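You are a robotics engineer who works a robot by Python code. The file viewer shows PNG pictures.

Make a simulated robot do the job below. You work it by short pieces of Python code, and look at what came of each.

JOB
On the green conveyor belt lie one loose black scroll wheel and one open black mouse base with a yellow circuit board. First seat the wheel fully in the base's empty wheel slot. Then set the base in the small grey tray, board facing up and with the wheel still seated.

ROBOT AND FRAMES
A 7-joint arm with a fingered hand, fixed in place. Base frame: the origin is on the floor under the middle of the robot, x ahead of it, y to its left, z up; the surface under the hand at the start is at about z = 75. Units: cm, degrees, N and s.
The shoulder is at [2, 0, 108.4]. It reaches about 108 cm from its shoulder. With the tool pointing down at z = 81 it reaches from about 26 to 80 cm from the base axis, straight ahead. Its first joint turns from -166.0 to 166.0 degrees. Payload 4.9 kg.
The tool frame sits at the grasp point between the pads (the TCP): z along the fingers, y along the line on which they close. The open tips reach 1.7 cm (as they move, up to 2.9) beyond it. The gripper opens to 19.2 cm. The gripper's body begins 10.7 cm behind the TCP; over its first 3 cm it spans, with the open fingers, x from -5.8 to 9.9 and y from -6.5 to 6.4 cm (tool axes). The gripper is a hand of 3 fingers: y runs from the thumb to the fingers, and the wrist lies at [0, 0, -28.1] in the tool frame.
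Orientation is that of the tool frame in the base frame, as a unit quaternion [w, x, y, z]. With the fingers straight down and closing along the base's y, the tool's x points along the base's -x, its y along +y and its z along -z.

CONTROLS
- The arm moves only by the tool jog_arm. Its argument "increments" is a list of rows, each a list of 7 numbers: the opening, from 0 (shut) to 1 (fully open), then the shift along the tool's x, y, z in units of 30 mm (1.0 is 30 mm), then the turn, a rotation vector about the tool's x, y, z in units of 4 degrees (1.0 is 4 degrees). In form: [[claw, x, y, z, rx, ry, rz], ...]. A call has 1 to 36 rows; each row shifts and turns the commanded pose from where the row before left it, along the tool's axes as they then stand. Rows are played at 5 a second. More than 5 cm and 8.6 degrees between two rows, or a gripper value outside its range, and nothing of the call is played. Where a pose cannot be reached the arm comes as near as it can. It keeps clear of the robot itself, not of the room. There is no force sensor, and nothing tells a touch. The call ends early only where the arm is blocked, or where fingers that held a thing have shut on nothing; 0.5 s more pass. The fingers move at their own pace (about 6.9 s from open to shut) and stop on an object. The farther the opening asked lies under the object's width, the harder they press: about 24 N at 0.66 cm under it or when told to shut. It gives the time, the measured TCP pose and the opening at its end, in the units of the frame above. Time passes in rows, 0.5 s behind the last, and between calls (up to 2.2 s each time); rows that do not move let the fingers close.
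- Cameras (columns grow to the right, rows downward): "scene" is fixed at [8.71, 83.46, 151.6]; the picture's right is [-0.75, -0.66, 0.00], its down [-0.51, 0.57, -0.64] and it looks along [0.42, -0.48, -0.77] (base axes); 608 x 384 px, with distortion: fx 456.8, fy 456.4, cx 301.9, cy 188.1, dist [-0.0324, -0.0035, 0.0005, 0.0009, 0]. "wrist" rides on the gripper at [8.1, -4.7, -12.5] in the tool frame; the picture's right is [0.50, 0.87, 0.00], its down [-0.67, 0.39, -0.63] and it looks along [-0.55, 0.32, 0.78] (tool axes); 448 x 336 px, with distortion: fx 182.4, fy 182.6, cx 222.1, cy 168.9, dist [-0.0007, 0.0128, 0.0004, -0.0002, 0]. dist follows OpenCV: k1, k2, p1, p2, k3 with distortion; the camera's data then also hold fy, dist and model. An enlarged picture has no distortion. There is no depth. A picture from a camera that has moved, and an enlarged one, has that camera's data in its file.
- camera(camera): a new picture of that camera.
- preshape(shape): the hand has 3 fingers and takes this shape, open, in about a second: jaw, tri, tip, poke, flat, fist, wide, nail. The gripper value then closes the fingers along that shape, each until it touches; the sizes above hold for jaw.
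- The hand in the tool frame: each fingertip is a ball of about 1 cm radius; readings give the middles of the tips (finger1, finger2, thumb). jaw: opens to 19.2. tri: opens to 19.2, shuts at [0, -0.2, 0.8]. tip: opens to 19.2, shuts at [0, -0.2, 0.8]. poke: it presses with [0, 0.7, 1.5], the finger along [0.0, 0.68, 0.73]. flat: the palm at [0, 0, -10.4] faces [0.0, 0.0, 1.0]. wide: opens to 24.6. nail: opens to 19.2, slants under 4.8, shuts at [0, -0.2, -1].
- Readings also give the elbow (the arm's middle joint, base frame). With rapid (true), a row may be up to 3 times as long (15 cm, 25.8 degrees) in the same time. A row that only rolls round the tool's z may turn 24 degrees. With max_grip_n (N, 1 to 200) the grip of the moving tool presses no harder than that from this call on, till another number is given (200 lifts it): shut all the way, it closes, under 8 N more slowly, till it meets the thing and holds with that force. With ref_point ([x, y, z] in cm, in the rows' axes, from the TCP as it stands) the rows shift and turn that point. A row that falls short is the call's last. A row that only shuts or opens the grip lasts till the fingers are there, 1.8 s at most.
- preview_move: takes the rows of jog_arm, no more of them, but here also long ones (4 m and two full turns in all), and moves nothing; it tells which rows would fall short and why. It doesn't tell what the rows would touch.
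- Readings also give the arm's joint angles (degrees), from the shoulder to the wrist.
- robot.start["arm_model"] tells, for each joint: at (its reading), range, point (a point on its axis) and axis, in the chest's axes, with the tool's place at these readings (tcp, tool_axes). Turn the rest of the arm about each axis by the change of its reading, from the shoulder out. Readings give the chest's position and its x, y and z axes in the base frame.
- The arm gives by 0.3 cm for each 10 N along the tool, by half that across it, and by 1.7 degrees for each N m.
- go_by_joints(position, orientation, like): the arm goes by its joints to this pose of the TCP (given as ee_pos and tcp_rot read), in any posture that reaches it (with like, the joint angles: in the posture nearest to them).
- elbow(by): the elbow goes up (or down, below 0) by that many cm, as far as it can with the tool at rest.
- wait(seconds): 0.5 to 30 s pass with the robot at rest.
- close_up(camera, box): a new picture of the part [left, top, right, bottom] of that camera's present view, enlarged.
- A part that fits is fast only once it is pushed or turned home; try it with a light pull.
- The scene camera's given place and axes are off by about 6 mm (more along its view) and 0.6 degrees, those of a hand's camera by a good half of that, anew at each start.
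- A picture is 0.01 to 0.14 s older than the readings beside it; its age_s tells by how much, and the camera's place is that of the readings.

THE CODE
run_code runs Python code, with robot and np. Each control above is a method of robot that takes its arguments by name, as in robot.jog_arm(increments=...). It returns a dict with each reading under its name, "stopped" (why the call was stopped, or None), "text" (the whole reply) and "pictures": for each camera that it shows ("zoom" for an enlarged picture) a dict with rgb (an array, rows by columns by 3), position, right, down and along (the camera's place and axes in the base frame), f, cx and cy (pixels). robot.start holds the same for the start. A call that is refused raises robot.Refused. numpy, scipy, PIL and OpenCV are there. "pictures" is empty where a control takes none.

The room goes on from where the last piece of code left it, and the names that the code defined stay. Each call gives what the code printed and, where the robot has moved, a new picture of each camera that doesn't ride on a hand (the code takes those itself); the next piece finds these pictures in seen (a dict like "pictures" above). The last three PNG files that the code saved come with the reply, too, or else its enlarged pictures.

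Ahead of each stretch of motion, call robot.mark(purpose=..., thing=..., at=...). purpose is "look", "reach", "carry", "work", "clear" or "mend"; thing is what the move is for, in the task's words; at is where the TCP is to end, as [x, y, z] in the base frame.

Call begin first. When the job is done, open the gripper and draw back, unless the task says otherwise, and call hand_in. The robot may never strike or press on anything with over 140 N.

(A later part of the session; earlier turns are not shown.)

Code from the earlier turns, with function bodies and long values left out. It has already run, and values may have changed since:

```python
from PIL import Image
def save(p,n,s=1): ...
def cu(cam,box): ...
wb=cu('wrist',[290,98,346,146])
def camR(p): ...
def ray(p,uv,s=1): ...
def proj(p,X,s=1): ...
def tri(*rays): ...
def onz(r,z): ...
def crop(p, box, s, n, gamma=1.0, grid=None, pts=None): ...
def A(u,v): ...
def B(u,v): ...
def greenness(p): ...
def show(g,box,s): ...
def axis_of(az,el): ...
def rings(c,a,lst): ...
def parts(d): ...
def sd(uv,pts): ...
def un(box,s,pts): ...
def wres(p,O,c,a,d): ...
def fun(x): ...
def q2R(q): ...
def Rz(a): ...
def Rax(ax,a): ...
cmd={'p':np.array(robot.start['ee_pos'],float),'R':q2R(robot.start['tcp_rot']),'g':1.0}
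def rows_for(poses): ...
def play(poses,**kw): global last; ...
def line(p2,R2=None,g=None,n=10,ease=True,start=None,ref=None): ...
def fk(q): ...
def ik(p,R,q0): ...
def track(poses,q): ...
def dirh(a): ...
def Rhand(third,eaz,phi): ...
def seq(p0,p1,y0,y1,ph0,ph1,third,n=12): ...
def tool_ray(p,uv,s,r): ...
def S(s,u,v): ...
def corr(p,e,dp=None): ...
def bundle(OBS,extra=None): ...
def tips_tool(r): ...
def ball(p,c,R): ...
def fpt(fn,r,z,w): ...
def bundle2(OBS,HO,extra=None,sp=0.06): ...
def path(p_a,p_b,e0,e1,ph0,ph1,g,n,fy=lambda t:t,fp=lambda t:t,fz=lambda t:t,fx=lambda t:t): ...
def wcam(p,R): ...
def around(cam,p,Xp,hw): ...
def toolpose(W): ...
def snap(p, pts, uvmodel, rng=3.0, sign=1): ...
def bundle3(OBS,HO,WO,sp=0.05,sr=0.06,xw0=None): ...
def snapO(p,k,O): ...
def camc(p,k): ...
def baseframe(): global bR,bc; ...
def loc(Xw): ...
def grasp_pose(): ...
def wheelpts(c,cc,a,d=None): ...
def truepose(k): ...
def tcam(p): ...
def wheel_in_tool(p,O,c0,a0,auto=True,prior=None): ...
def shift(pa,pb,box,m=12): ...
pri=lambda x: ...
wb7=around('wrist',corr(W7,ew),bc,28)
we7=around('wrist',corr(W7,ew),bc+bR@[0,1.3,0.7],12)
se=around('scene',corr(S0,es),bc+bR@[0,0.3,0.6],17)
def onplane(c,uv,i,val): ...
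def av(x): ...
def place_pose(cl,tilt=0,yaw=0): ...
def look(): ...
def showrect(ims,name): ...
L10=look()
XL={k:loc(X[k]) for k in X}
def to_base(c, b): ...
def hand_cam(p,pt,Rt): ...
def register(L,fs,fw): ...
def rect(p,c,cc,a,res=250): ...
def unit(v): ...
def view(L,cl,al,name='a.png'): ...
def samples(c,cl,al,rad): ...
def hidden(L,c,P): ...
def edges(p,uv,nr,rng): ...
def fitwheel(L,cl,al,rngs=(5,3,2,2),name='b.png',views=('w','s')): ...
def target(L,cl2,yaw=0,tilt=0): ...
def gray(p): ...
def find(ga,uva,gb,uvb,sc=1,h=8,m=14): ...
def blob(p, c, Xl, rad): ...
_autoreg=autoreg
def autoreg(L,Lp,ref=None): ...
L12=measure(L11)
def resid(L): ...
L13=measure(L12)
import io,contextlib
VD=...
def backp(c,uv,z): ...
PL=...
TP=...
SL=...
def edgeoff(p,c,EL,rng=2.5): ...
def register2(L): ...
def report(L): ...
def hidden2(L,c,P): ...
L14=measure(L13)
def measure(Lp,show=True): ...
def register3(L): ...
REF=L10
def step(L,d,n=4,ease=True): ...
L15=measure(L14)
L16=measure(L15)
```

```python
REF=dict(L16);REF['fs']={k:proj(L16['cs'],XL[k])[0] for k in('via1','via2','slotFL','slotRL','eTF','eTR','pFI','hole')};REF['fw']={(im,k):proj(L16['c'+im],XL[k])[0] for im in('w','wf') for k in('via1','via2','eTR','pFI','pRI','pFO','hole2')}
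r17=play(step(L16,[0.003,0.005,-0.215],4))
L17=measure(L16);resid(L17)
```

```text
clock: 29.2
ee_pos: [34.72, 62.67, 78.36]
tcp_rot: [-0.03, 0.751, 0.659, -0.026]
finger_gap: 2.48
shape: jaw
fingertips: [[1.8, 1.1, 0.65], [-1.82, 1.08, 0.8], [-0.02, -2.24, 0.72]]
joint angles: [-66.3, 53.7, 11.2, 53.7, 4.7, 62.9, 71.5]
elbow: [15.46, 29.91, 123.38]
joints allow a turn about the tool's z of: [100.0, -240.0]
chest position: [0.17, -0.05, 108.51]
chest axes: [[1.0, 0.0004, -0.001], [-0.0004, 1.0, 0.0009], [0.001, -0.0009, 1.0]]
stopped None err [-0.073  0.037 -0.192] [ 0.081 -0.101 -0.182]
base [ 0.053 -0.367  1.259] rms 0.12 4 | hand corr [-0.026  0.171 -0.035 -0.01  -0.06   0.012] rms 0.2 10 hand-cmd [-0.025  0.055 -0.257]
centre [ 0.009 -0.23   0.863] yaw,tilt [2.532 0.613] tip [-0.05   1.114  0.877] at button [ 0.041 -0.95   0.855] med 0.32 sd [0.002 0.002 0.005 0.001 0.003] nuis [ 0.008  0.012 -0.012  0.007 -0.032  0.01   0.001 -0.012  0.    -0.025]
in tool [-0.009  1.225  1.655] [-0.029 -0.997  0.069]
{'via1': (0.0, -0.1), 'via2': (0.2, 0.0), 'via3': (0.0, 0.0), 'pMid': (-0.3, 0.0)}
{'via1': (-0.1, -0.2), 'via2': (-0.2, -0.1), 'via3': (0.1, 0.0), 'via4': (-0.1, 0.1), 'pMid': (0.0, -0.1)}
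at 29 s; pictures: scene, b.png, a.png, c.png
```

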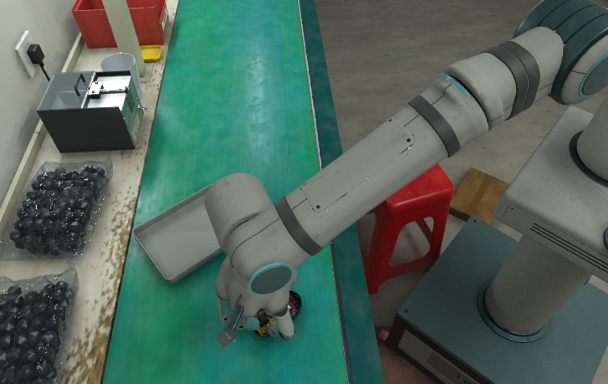

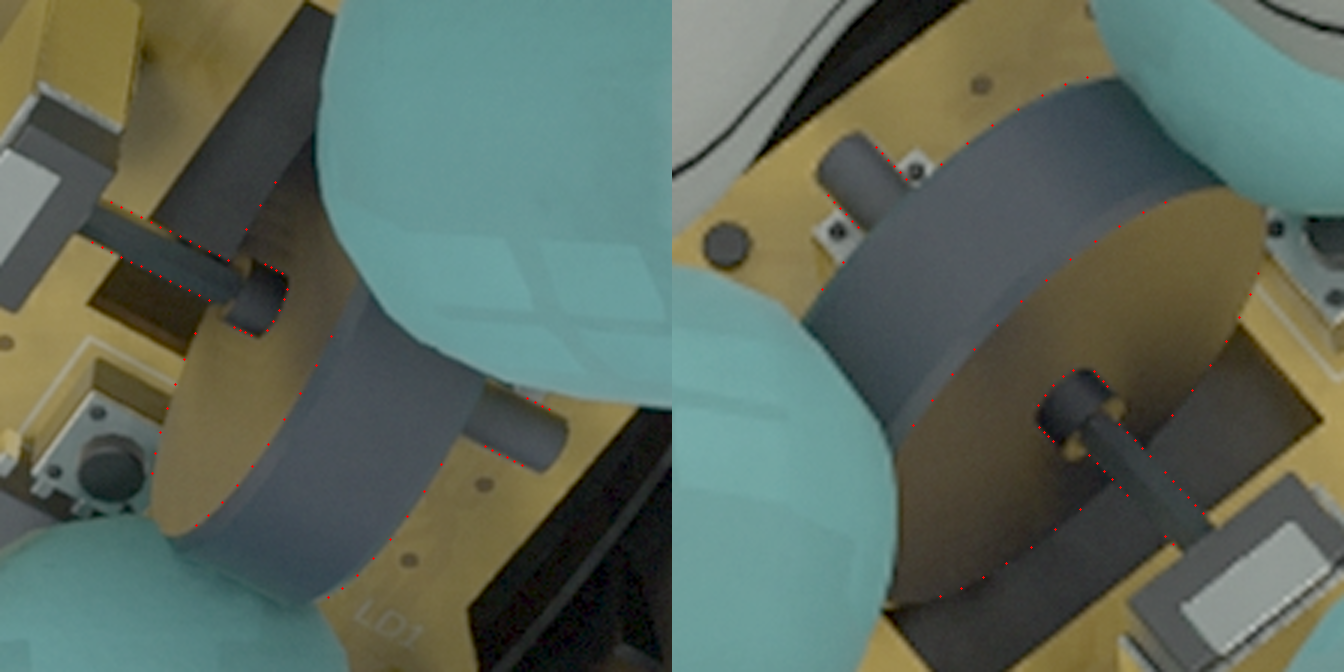

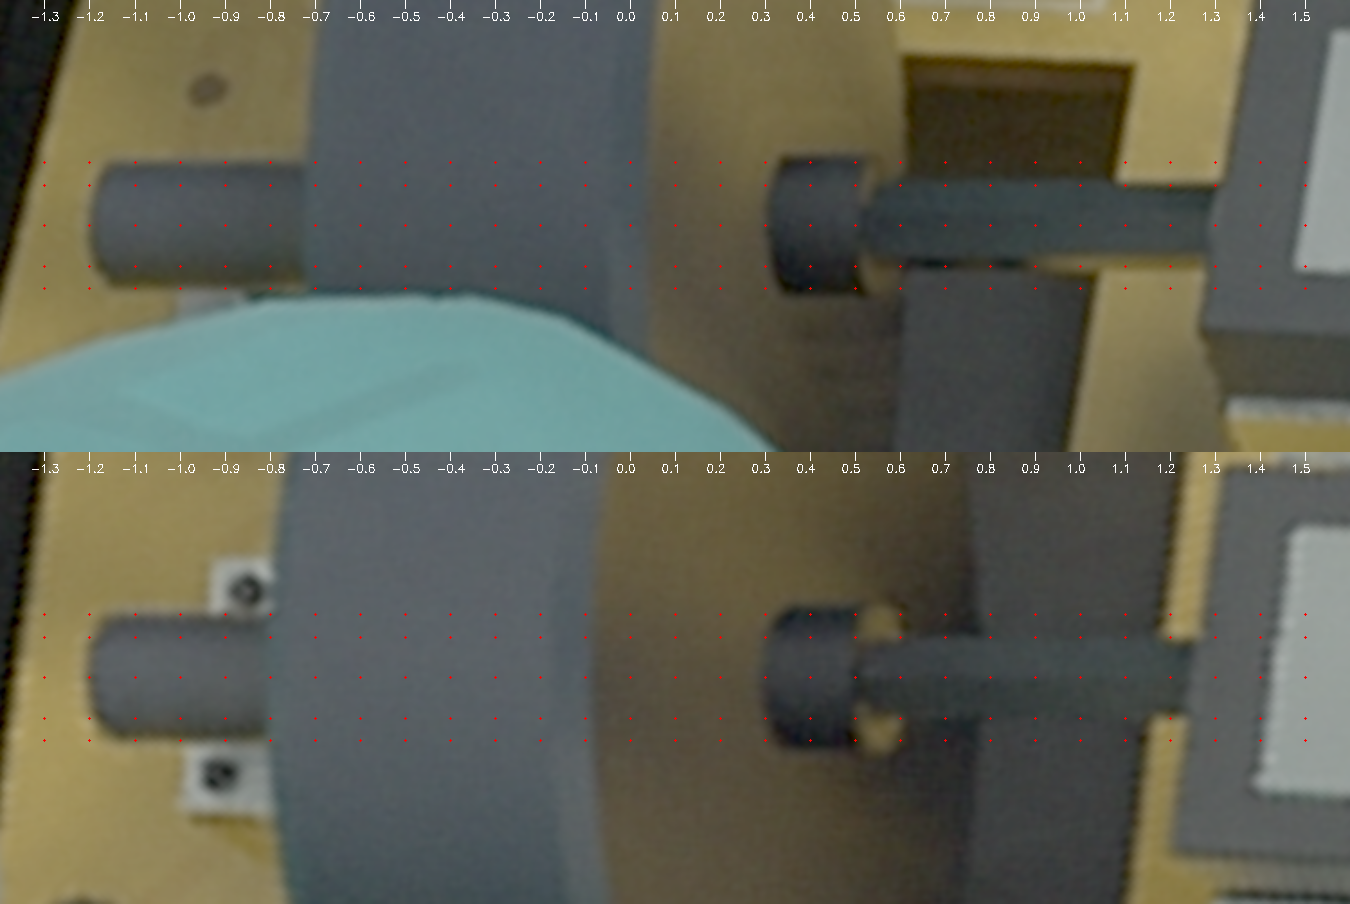

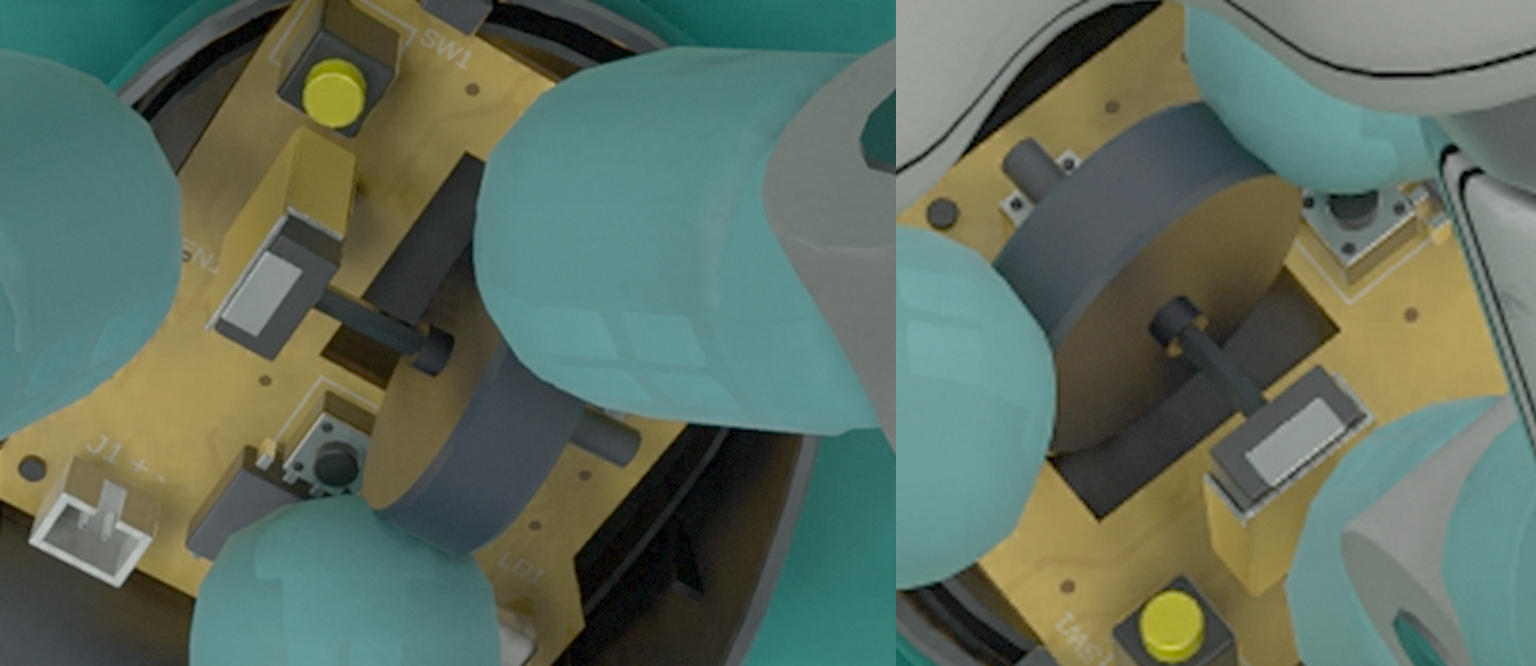

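```python
L18=measure(L17);resid(L18)
```

```text
base [ 0.053 -0.367  1.253] rms 0.12 4 | hand corr [-0.026  0.171 -0.035 -0.01  -0.059  0.008] rms 0.2 10 hand-cmd [-0.025  0.055 -0.258]
centre [ 0.01  -0.229  0.864] yaw,tilt [2.515 0.648] tip [-0.049  1.114  0.879] at button [ 0.041 -0.95   0.856] med 0.33 sd [0.002 0.002 0.005 0.001 0.003] nuis [ 0.008  0.012 -0.012  0.005 -0.031  0.01   0.002 -0.012 -0.002 -0.025]
in tool [-0.008  1.224  1.653] [-0.029 -0.997  0.069]
{'via1': (0.1, -0.1), 'via2': (0.2, 0.0), 'via3': (0.0, 0.1), 'pMid': (-0.3, 0.0)}
{'via1': (-0.1, -0.2), 'via2': (-0.2, -0.1), 'via3': (0.1, -0.0), 'via4': (-0.1, 0.2), 'pMid': (0.0, -0.1)}
at 29 s; pictures: b.png, a.png, c.png
```

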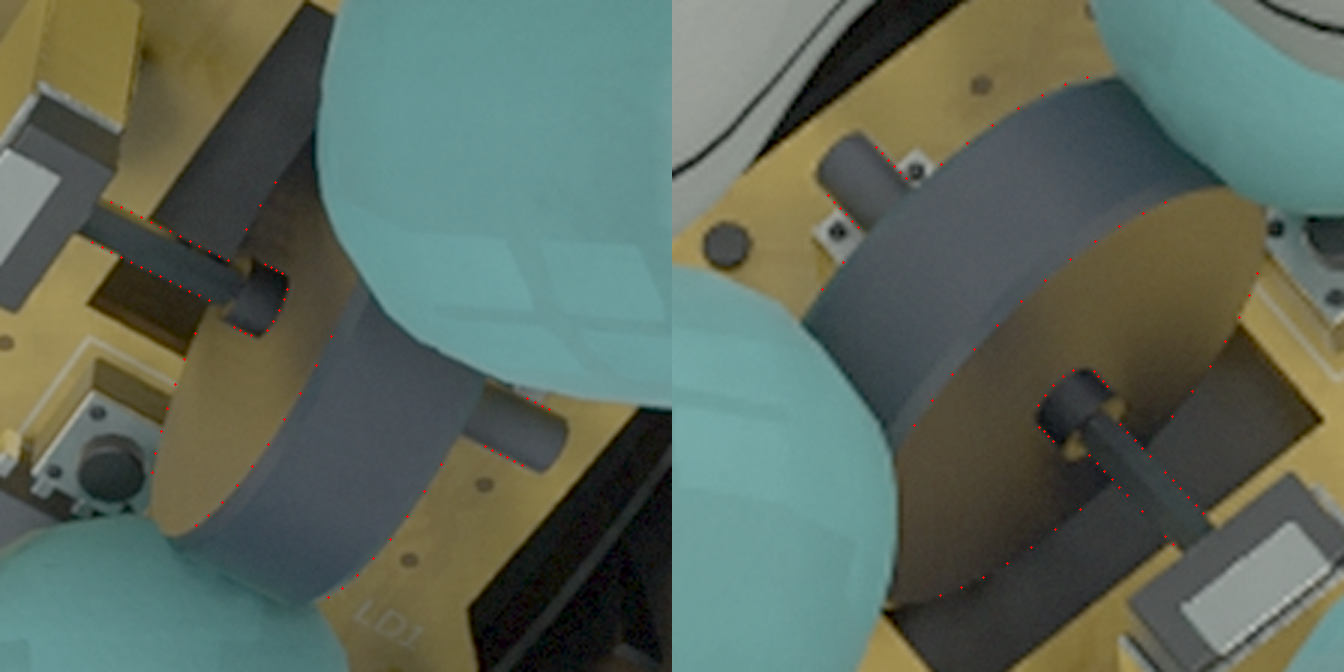

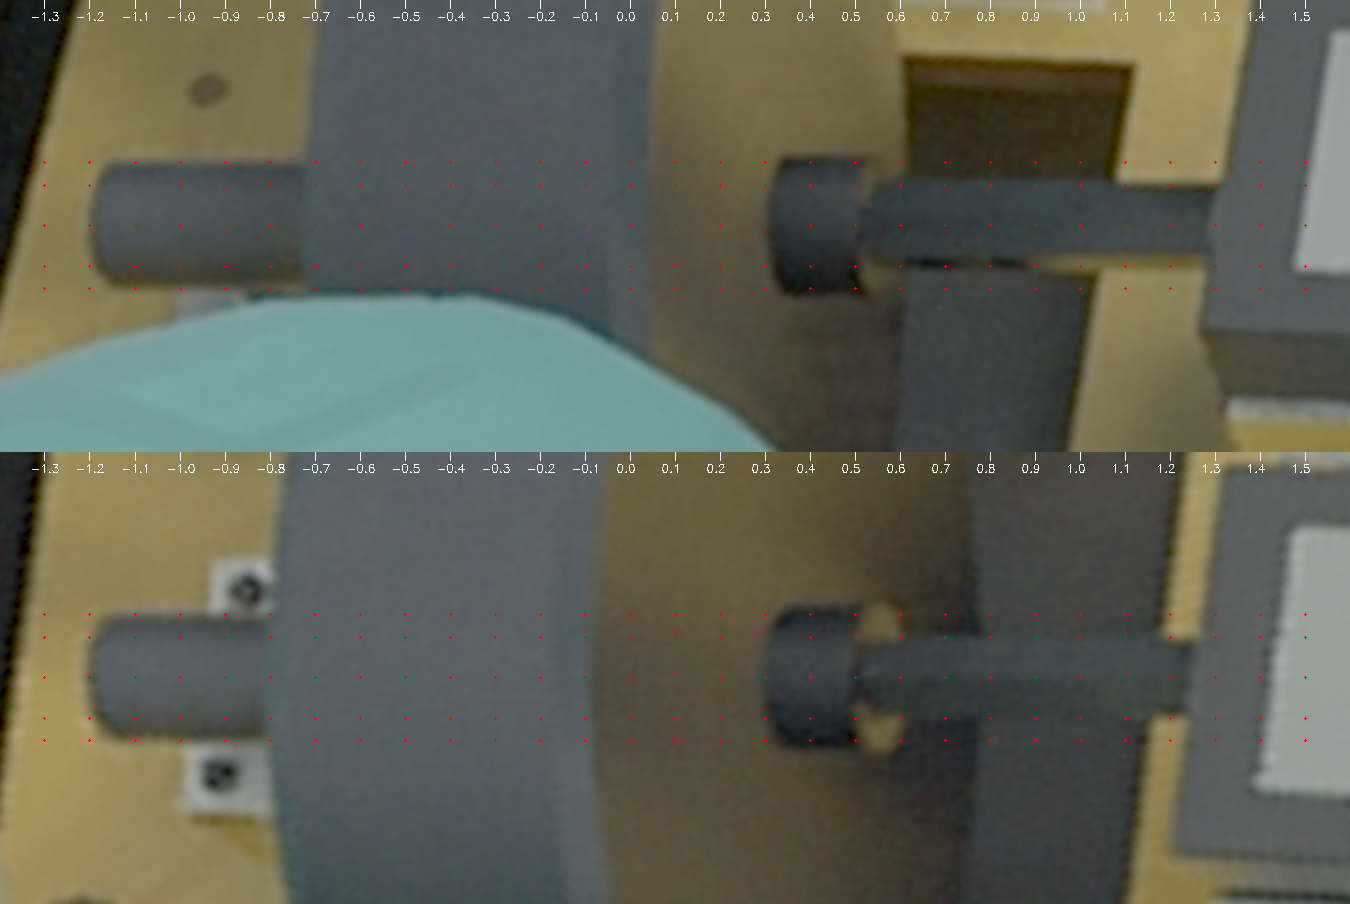

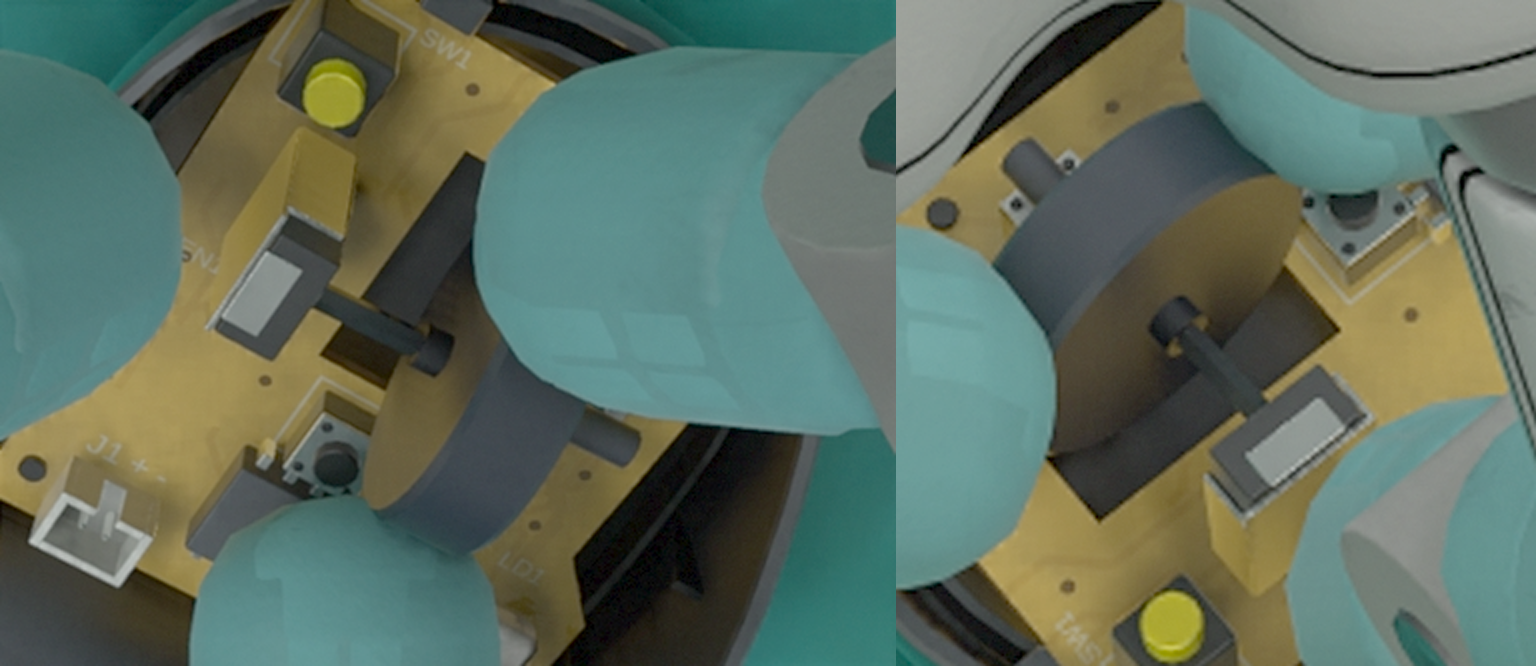

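```python
robot.mark(purpose='work',thing='scroll wheel',at=[float(v) for v in target(L18,[0,0.15,0.84])[0]])
r19=play(line(*target(L18,[0.008,-0.205,0.832],yaw=0.4,tilt=0.65),None,3))
L19=measure(L18);resid(L19)
```

```text
clock: 30.2
ee_pos: [34.71, 62.72, 78.45]
tcp_rot: [-0.031, 0.76, 0.648, -0.026]
finger_gap: 2.44
shape: jaw
fingertips: [[1.82, 1.11, 0.81], [-1.84, 1.0, 0.66], [-0.02, -2.24, 0.72]]
joint angles: [-66.3, 53.6, 11.2, 53.7, 4.9, 62.8, 73.1]
elbow: [15.46, 29.91, 123.38]
joints allow a turn about the tool's z of: [100.0, -240.0]
chest position: [0.17, -0.05, 108.51]
chest axes: [[1.0, 0.0004, -0.001], [-0.0004, 1.0, 0.0009], [0.001, -0.0009, 1.0]]
stopped None err [-0.065  0.045 -0.07 ] [ 0.125 -0.023  0.303]
base [ 0.053 -0.366  1.247] rms 0.11 4 | hand corr [-0.01   0.086 -0.042 -0.041 -0.092 -0.02 ] rms 0.24 9 hand-cmd [ 0.015  0.069 -0.184]
centre [ 0.006 -0.166  0.903] yaw,tilt [-2.302 -0.016] tip [0.06  1.178 0.903] at button [-0.025 -0.95   0.903] med 0.34 sd [0.003 0.003 0.007 0.001 0.002] nuis [ 0.005 -0.    -0.014  0.    -0.026  0.009 -0.064 -0.01  -0.005 -0.027]
in tool [-0.063  1.203  1.655] [ 0.025 -0.996  0.082]
{'via1': (0.1, -0.1), 'via2': (0.1, 0.1), 'via3': (0.0, 0.0), 'pMid': (-0.3, -0.0)}
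{'via1': (-0.3, -0.1), 'via2': (-0.2, -0.2), 'via4': (-0.1, 0.5), 'hole2': (0.4, -0.3), 'pMid': (0.1, -0.2)}
at 30 s; pictures: scene, b.png, a.png, c.png
```

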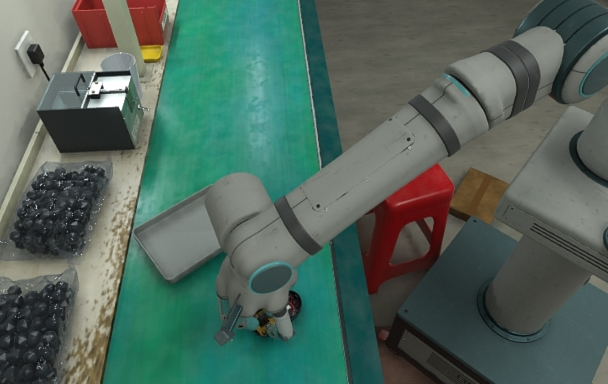

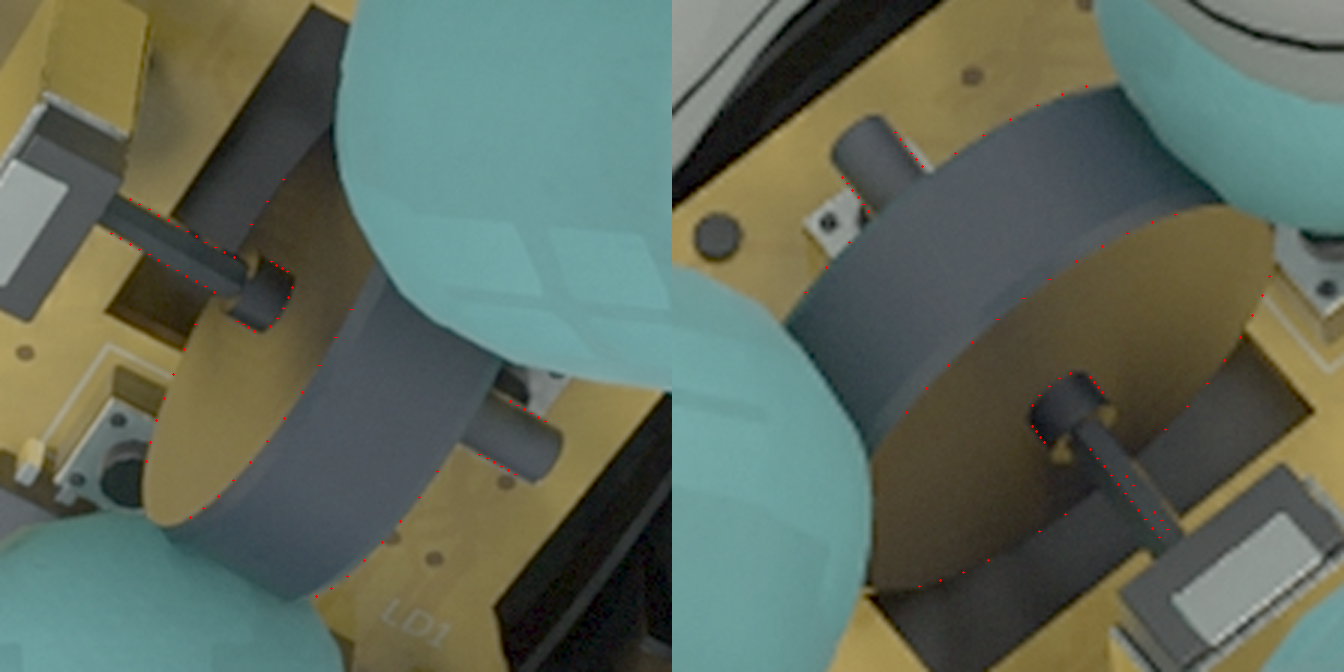

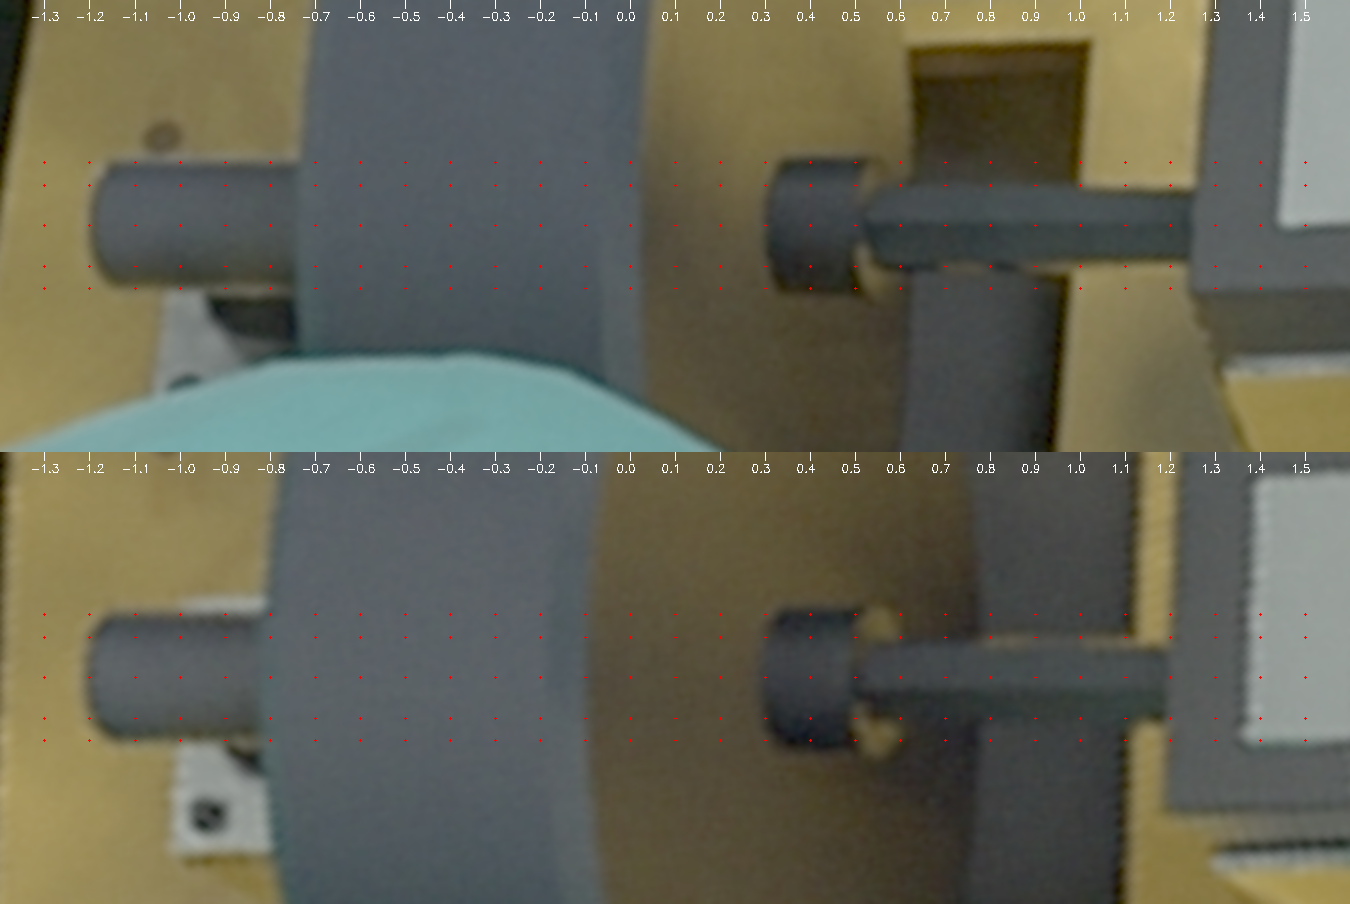

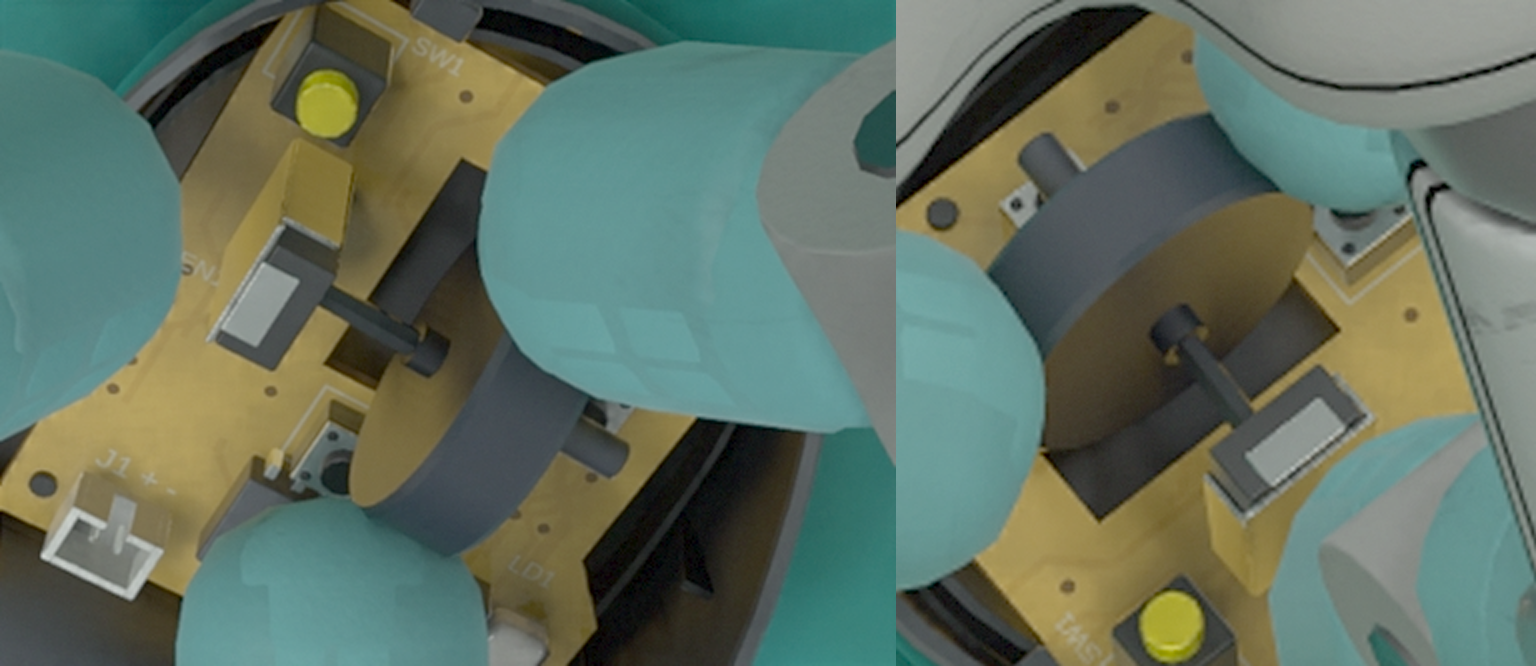

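```python
import os
L20=measure(L19);os.remove('a.png');os.remove('b.png');os.remove('c.png')
```

```text
base [ 0.054 -0.366  1.287] rms 0.12 5 | hand corr [-0.009  0.088 -0.042 -0.042 -0.084 -0.01 ] rms 0.23 9 hand-cmd [ 0.007  0.066 -0.194]
centre [-0.009 -0.159  0.956] yaw,tilt [-1.866 -1.749] tip [0.034 1.185 0.915] at button [-0.035 -0.95   0.981] med 0.33 sd [0.002 0.002 0.006 0.001 0.002] nuis [ 0.006  0.007 -0.013  0.003 -0.027  0.009  0.006 -0.011 -0.004 -0.028]
in tool [-0.071  1.187  1.594] [ 0.017 -0.993  0.113]
at 30 s; pictures: 129_zoom.png, 130_zoom.png, 131_zoom.png
```

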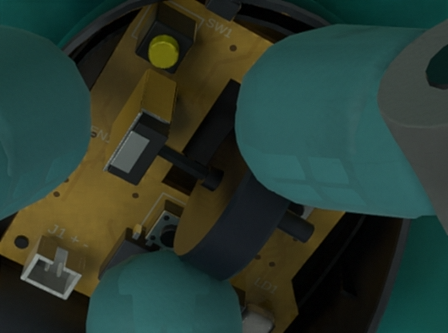

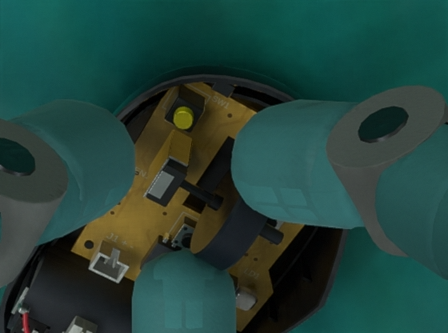

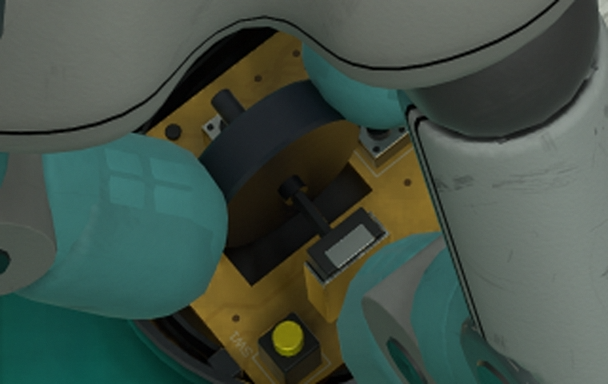

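```python
Rb=bR@Rz(L20['b'][2])
ps=[(cmd['p']+Rb@np.array(d),cmd['R'],cmd['g']) for d in[(-.005,.005,-.035),(-.01,.02,-.06),(-.01,.05,-.07),(-.008,.09,-.075),(-.005,.13,-.08),(-.003,.17,-.08)]]
r21=play(ps)
L21=measure(L20)
```

```text
clock: 31.8
ee_pos: [34.61, 62.75, 78.23]
tcp_rot: [-0.031, 0.76, 0.648, -0.026]
finger_gap: 2.43
shape: jaw
fingertips: [[1.88, 1.08, 0.81], [-1.76, 1.07, 0.82], [-0.02, -2.24, 0.72]]
joint angles: [-66.4, 53.4, 11.4, 54.0, 4.9, 62.5, 73.2]
elbow: [14.87, 30.08, 123.11]
joints allow a turn about the tool's z of: [100.0, -240.0]
chest position: [0.17, -0.05, 108.51]
chest axes: [[1.0, 0.0004, -0.001], [-0.0004, 1.0, 0.0009], [0.001, -0.0009, 1.0]]
stopped None err [ 0.003  0.054 -0.21 ] [ 0.125 -0.023  0.303]
numpy/_core/fromnumeric.py:3860: RuntimeWarning: Mean of empty slice.
  return _methods._mean(a, axis=axis, dtype=dtype,
numpy/_core/_methods.py:144: RuntimeWarning: invalid value encountered in scalar divide
  ret = ret.dtype.type(ret / rcount)
base [ 0.084 -0.243  2.184] rms 0.17 5 | hand corr [ 0.012  0.173 -0.173  0.034 -0.069 -0.009] rms 0.25 13 hand-cmd [-0.043  0.05  -0.236]
centre [-0.018 -0.165  0.807] yaw,tilt [-2.591 -1.936] tip [0.043 1.178 0.762] at button [-0.053 -0.95   0.834] med 0.27 sd [0.003 0.002 0.007 0.001 0.002] nuis [ 0.007  0.01  -0.01   0.005 -0.028  0.005  0.    -0.012  0.    -0.03 ]
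in tool [0.011 1.223 1.62 ] [ 0.014 -0.993  0.114]
at 32 s; pictures: scene, b.png, a.png, c.png
```

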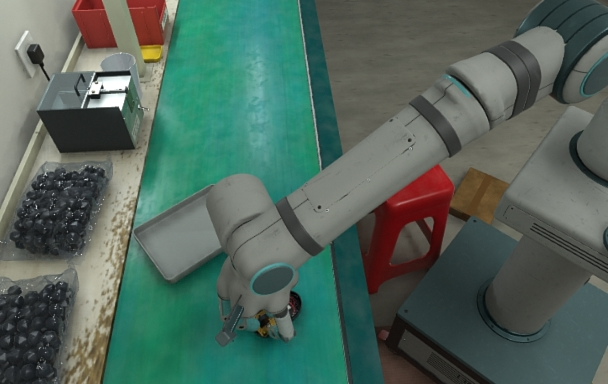

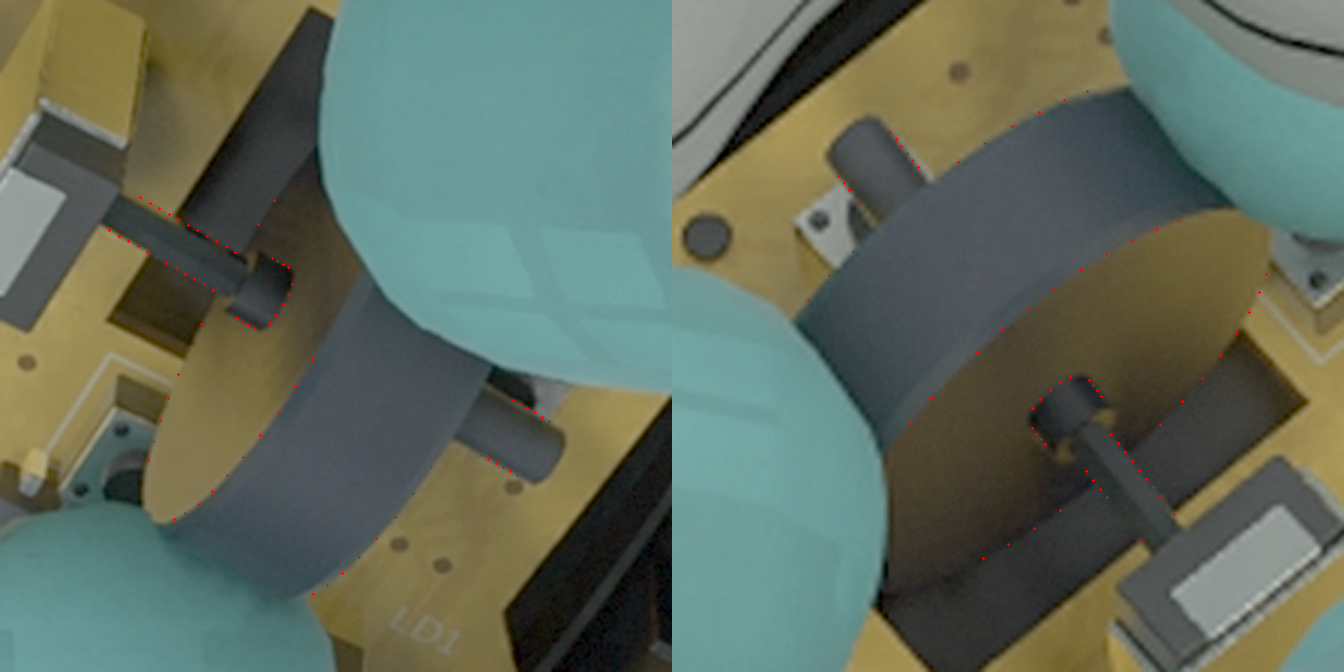

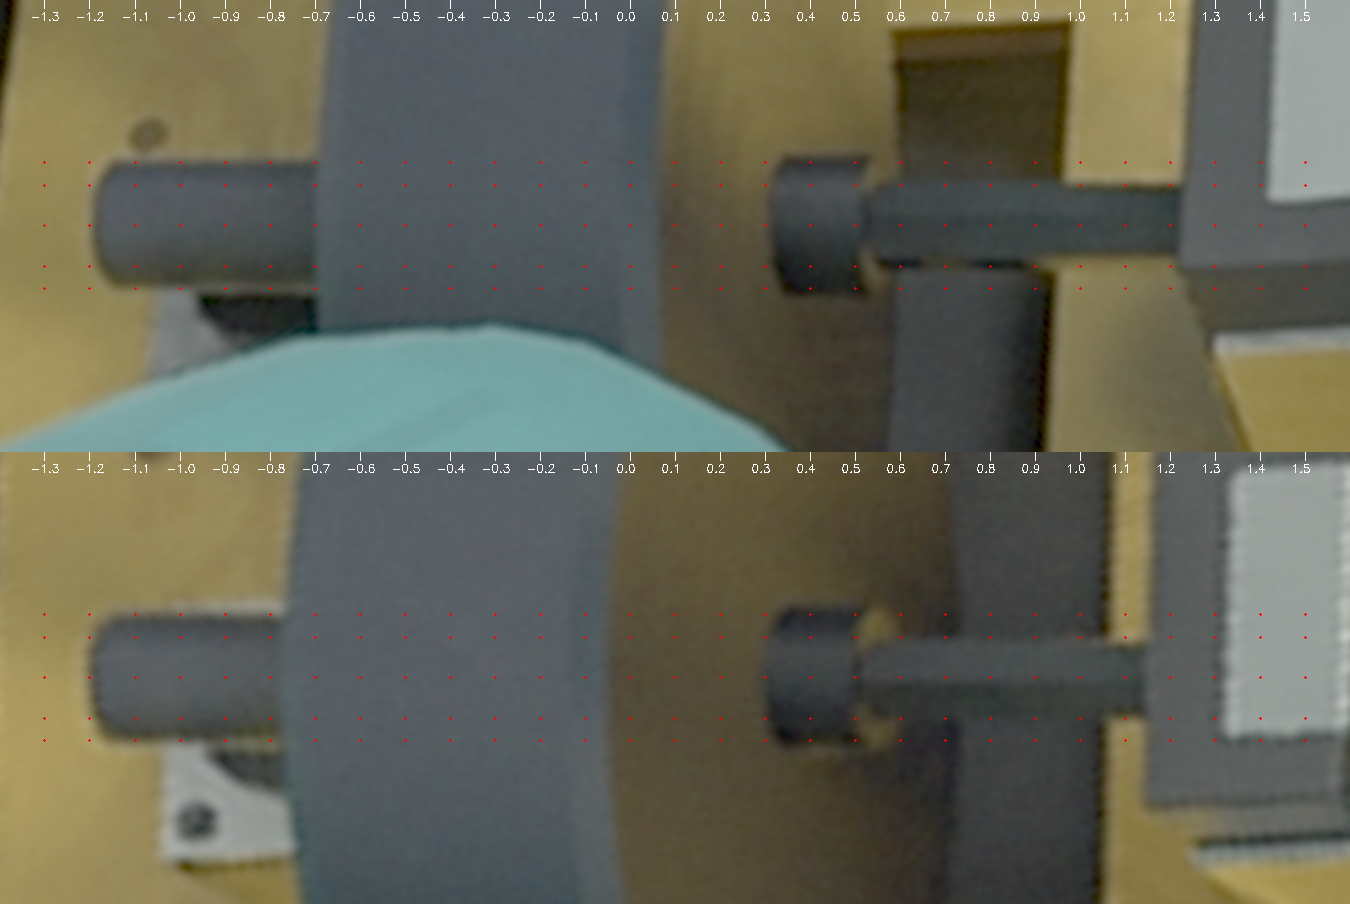

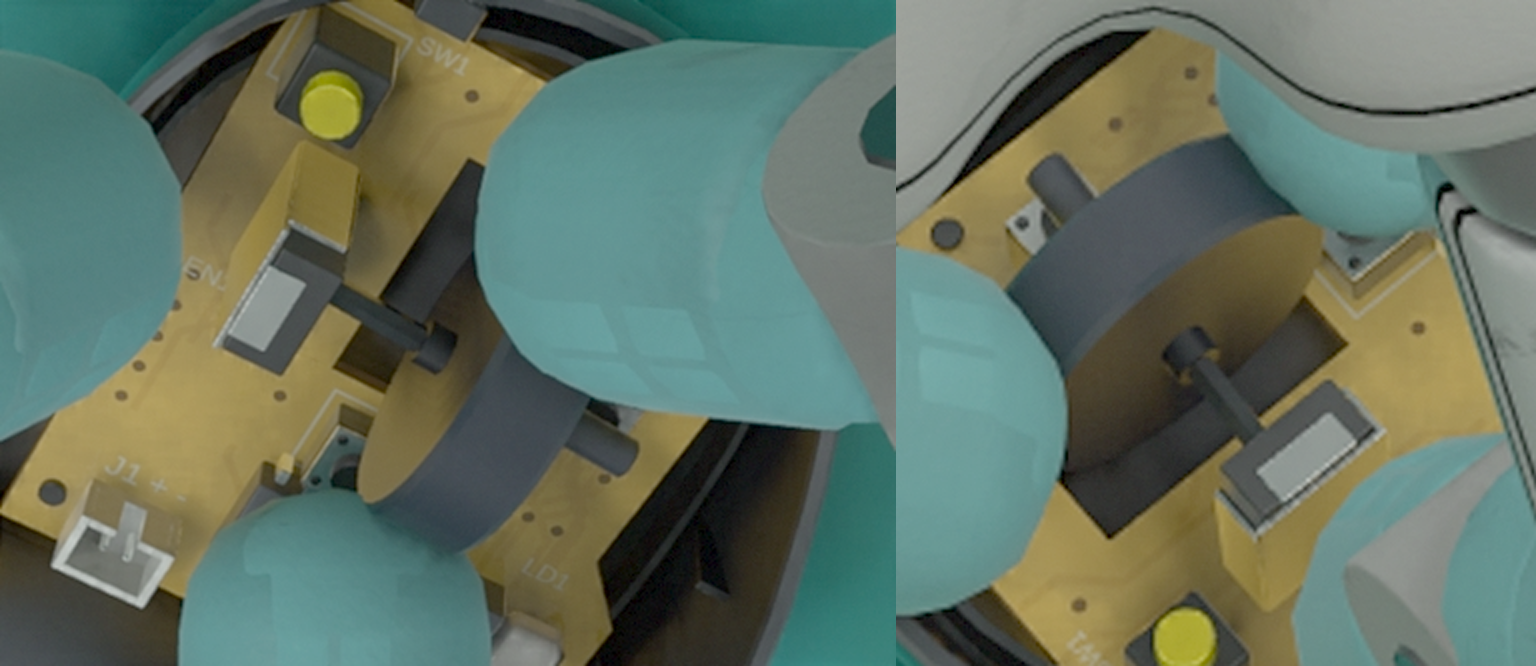

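```python
import warnings;warnings.filterwarnings('ignore')
L22=measure(L21)
c_,a_=L22['cl'],L22['al'];tl=np.degrees(a_[2])
p_,R_=target(L22,[0.0,c_[1],c_[2]+0.02],yaw=0,tilt=tl)
s1=line(p_,R_,None,2);Rb=bR@Rz(L22['b'][2])
dz=0.842-(c_[2]+1.345*a_[2])-0.02
s2=[(p_+Rb@np.array([0,0.04*t,dz*t]),R_,cmd['g']) for t in(.33,.66,1)]
r23=play(s1+s2)
L23=measure(L22)
```

```text
base [ 0.084 -0.243  2.181] rms 0.18 5 | hand corr [ 0.012  0.173 -0.172  0.035 -0.07  -0.013] rms 0.25 13 hand-cmd [-0.042  0.05  -0.235]
centre [-0.017 -0.165  0.808] yaw,tilt [-2.615 -1.893] tip [0.044 1.178 0.764] at button [-0.053 -0.95   0.834] med 0.31 sd [0.003 0.002 0.007 0.001 0.002] nuis [ 0.007  0.01  -0.01   0.004 -0.027  0.004  0.001 -0.012 -0.001 -0.029]
in tool [0.012 1.223 1.62 ] [ 0.014 -0.993  0.113]
clock: 33.3
ee_pos: [34.41, 62.61, 78.36]
tcp_rot: [-0.026, 0.747, 0.664, -0.027]
finger_gap: 2.52
shape: jaw
fingertips: [[1.76, 1.02, 0.67], [-1.94, 1.11, 0.76], [-0.02, -2.24, 0.72]]
joint angles: [-66.5, 53.6, 11.3, 53.8, 4.5, 62.9, 71.3]
elbow: [14.79, 29.96, 123.15]
joints allow a turn about the tool's z of: [100.0, -240.0]
chest position: [0.17, -0.05, 108.51]
chest axes: [[1.0, 0.0004, -0.001], [-0.0004, 1.0, 0.0009], [0.001, -0.0009, 1.0]]
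stopped None err [-0.153 -0.062 -0.159] [-0.198 -0.339  0.068]
base [ 0.024 -0.211  2.596] rms 0.2 5 | hand corr [ 0.004  0.018 -0.046 -0.01  -0.087  0.068] rms 0.22 11 hand-cmd [-0.085 -0.022 -0.267]
centre [-0.049 -0.201  0.843] yaw,tilt [ 0.77  -0.827] tip [-0.067  1.144  0.824] at button [-0.039 -0.95   0.854] med 0.37 sd [0.002 0.002 0.006 0.001 0.003] nuis [ 0.003  0.009 -0.011  0.005 -0.031  0.01   0.004 -0.01  -0.004 -0.027]
in tool [-0.038  1.19   1.639] [-0.012 -0.996  0.091]
at 33 s; pictures: scene, b.png, a.png, c.png
```

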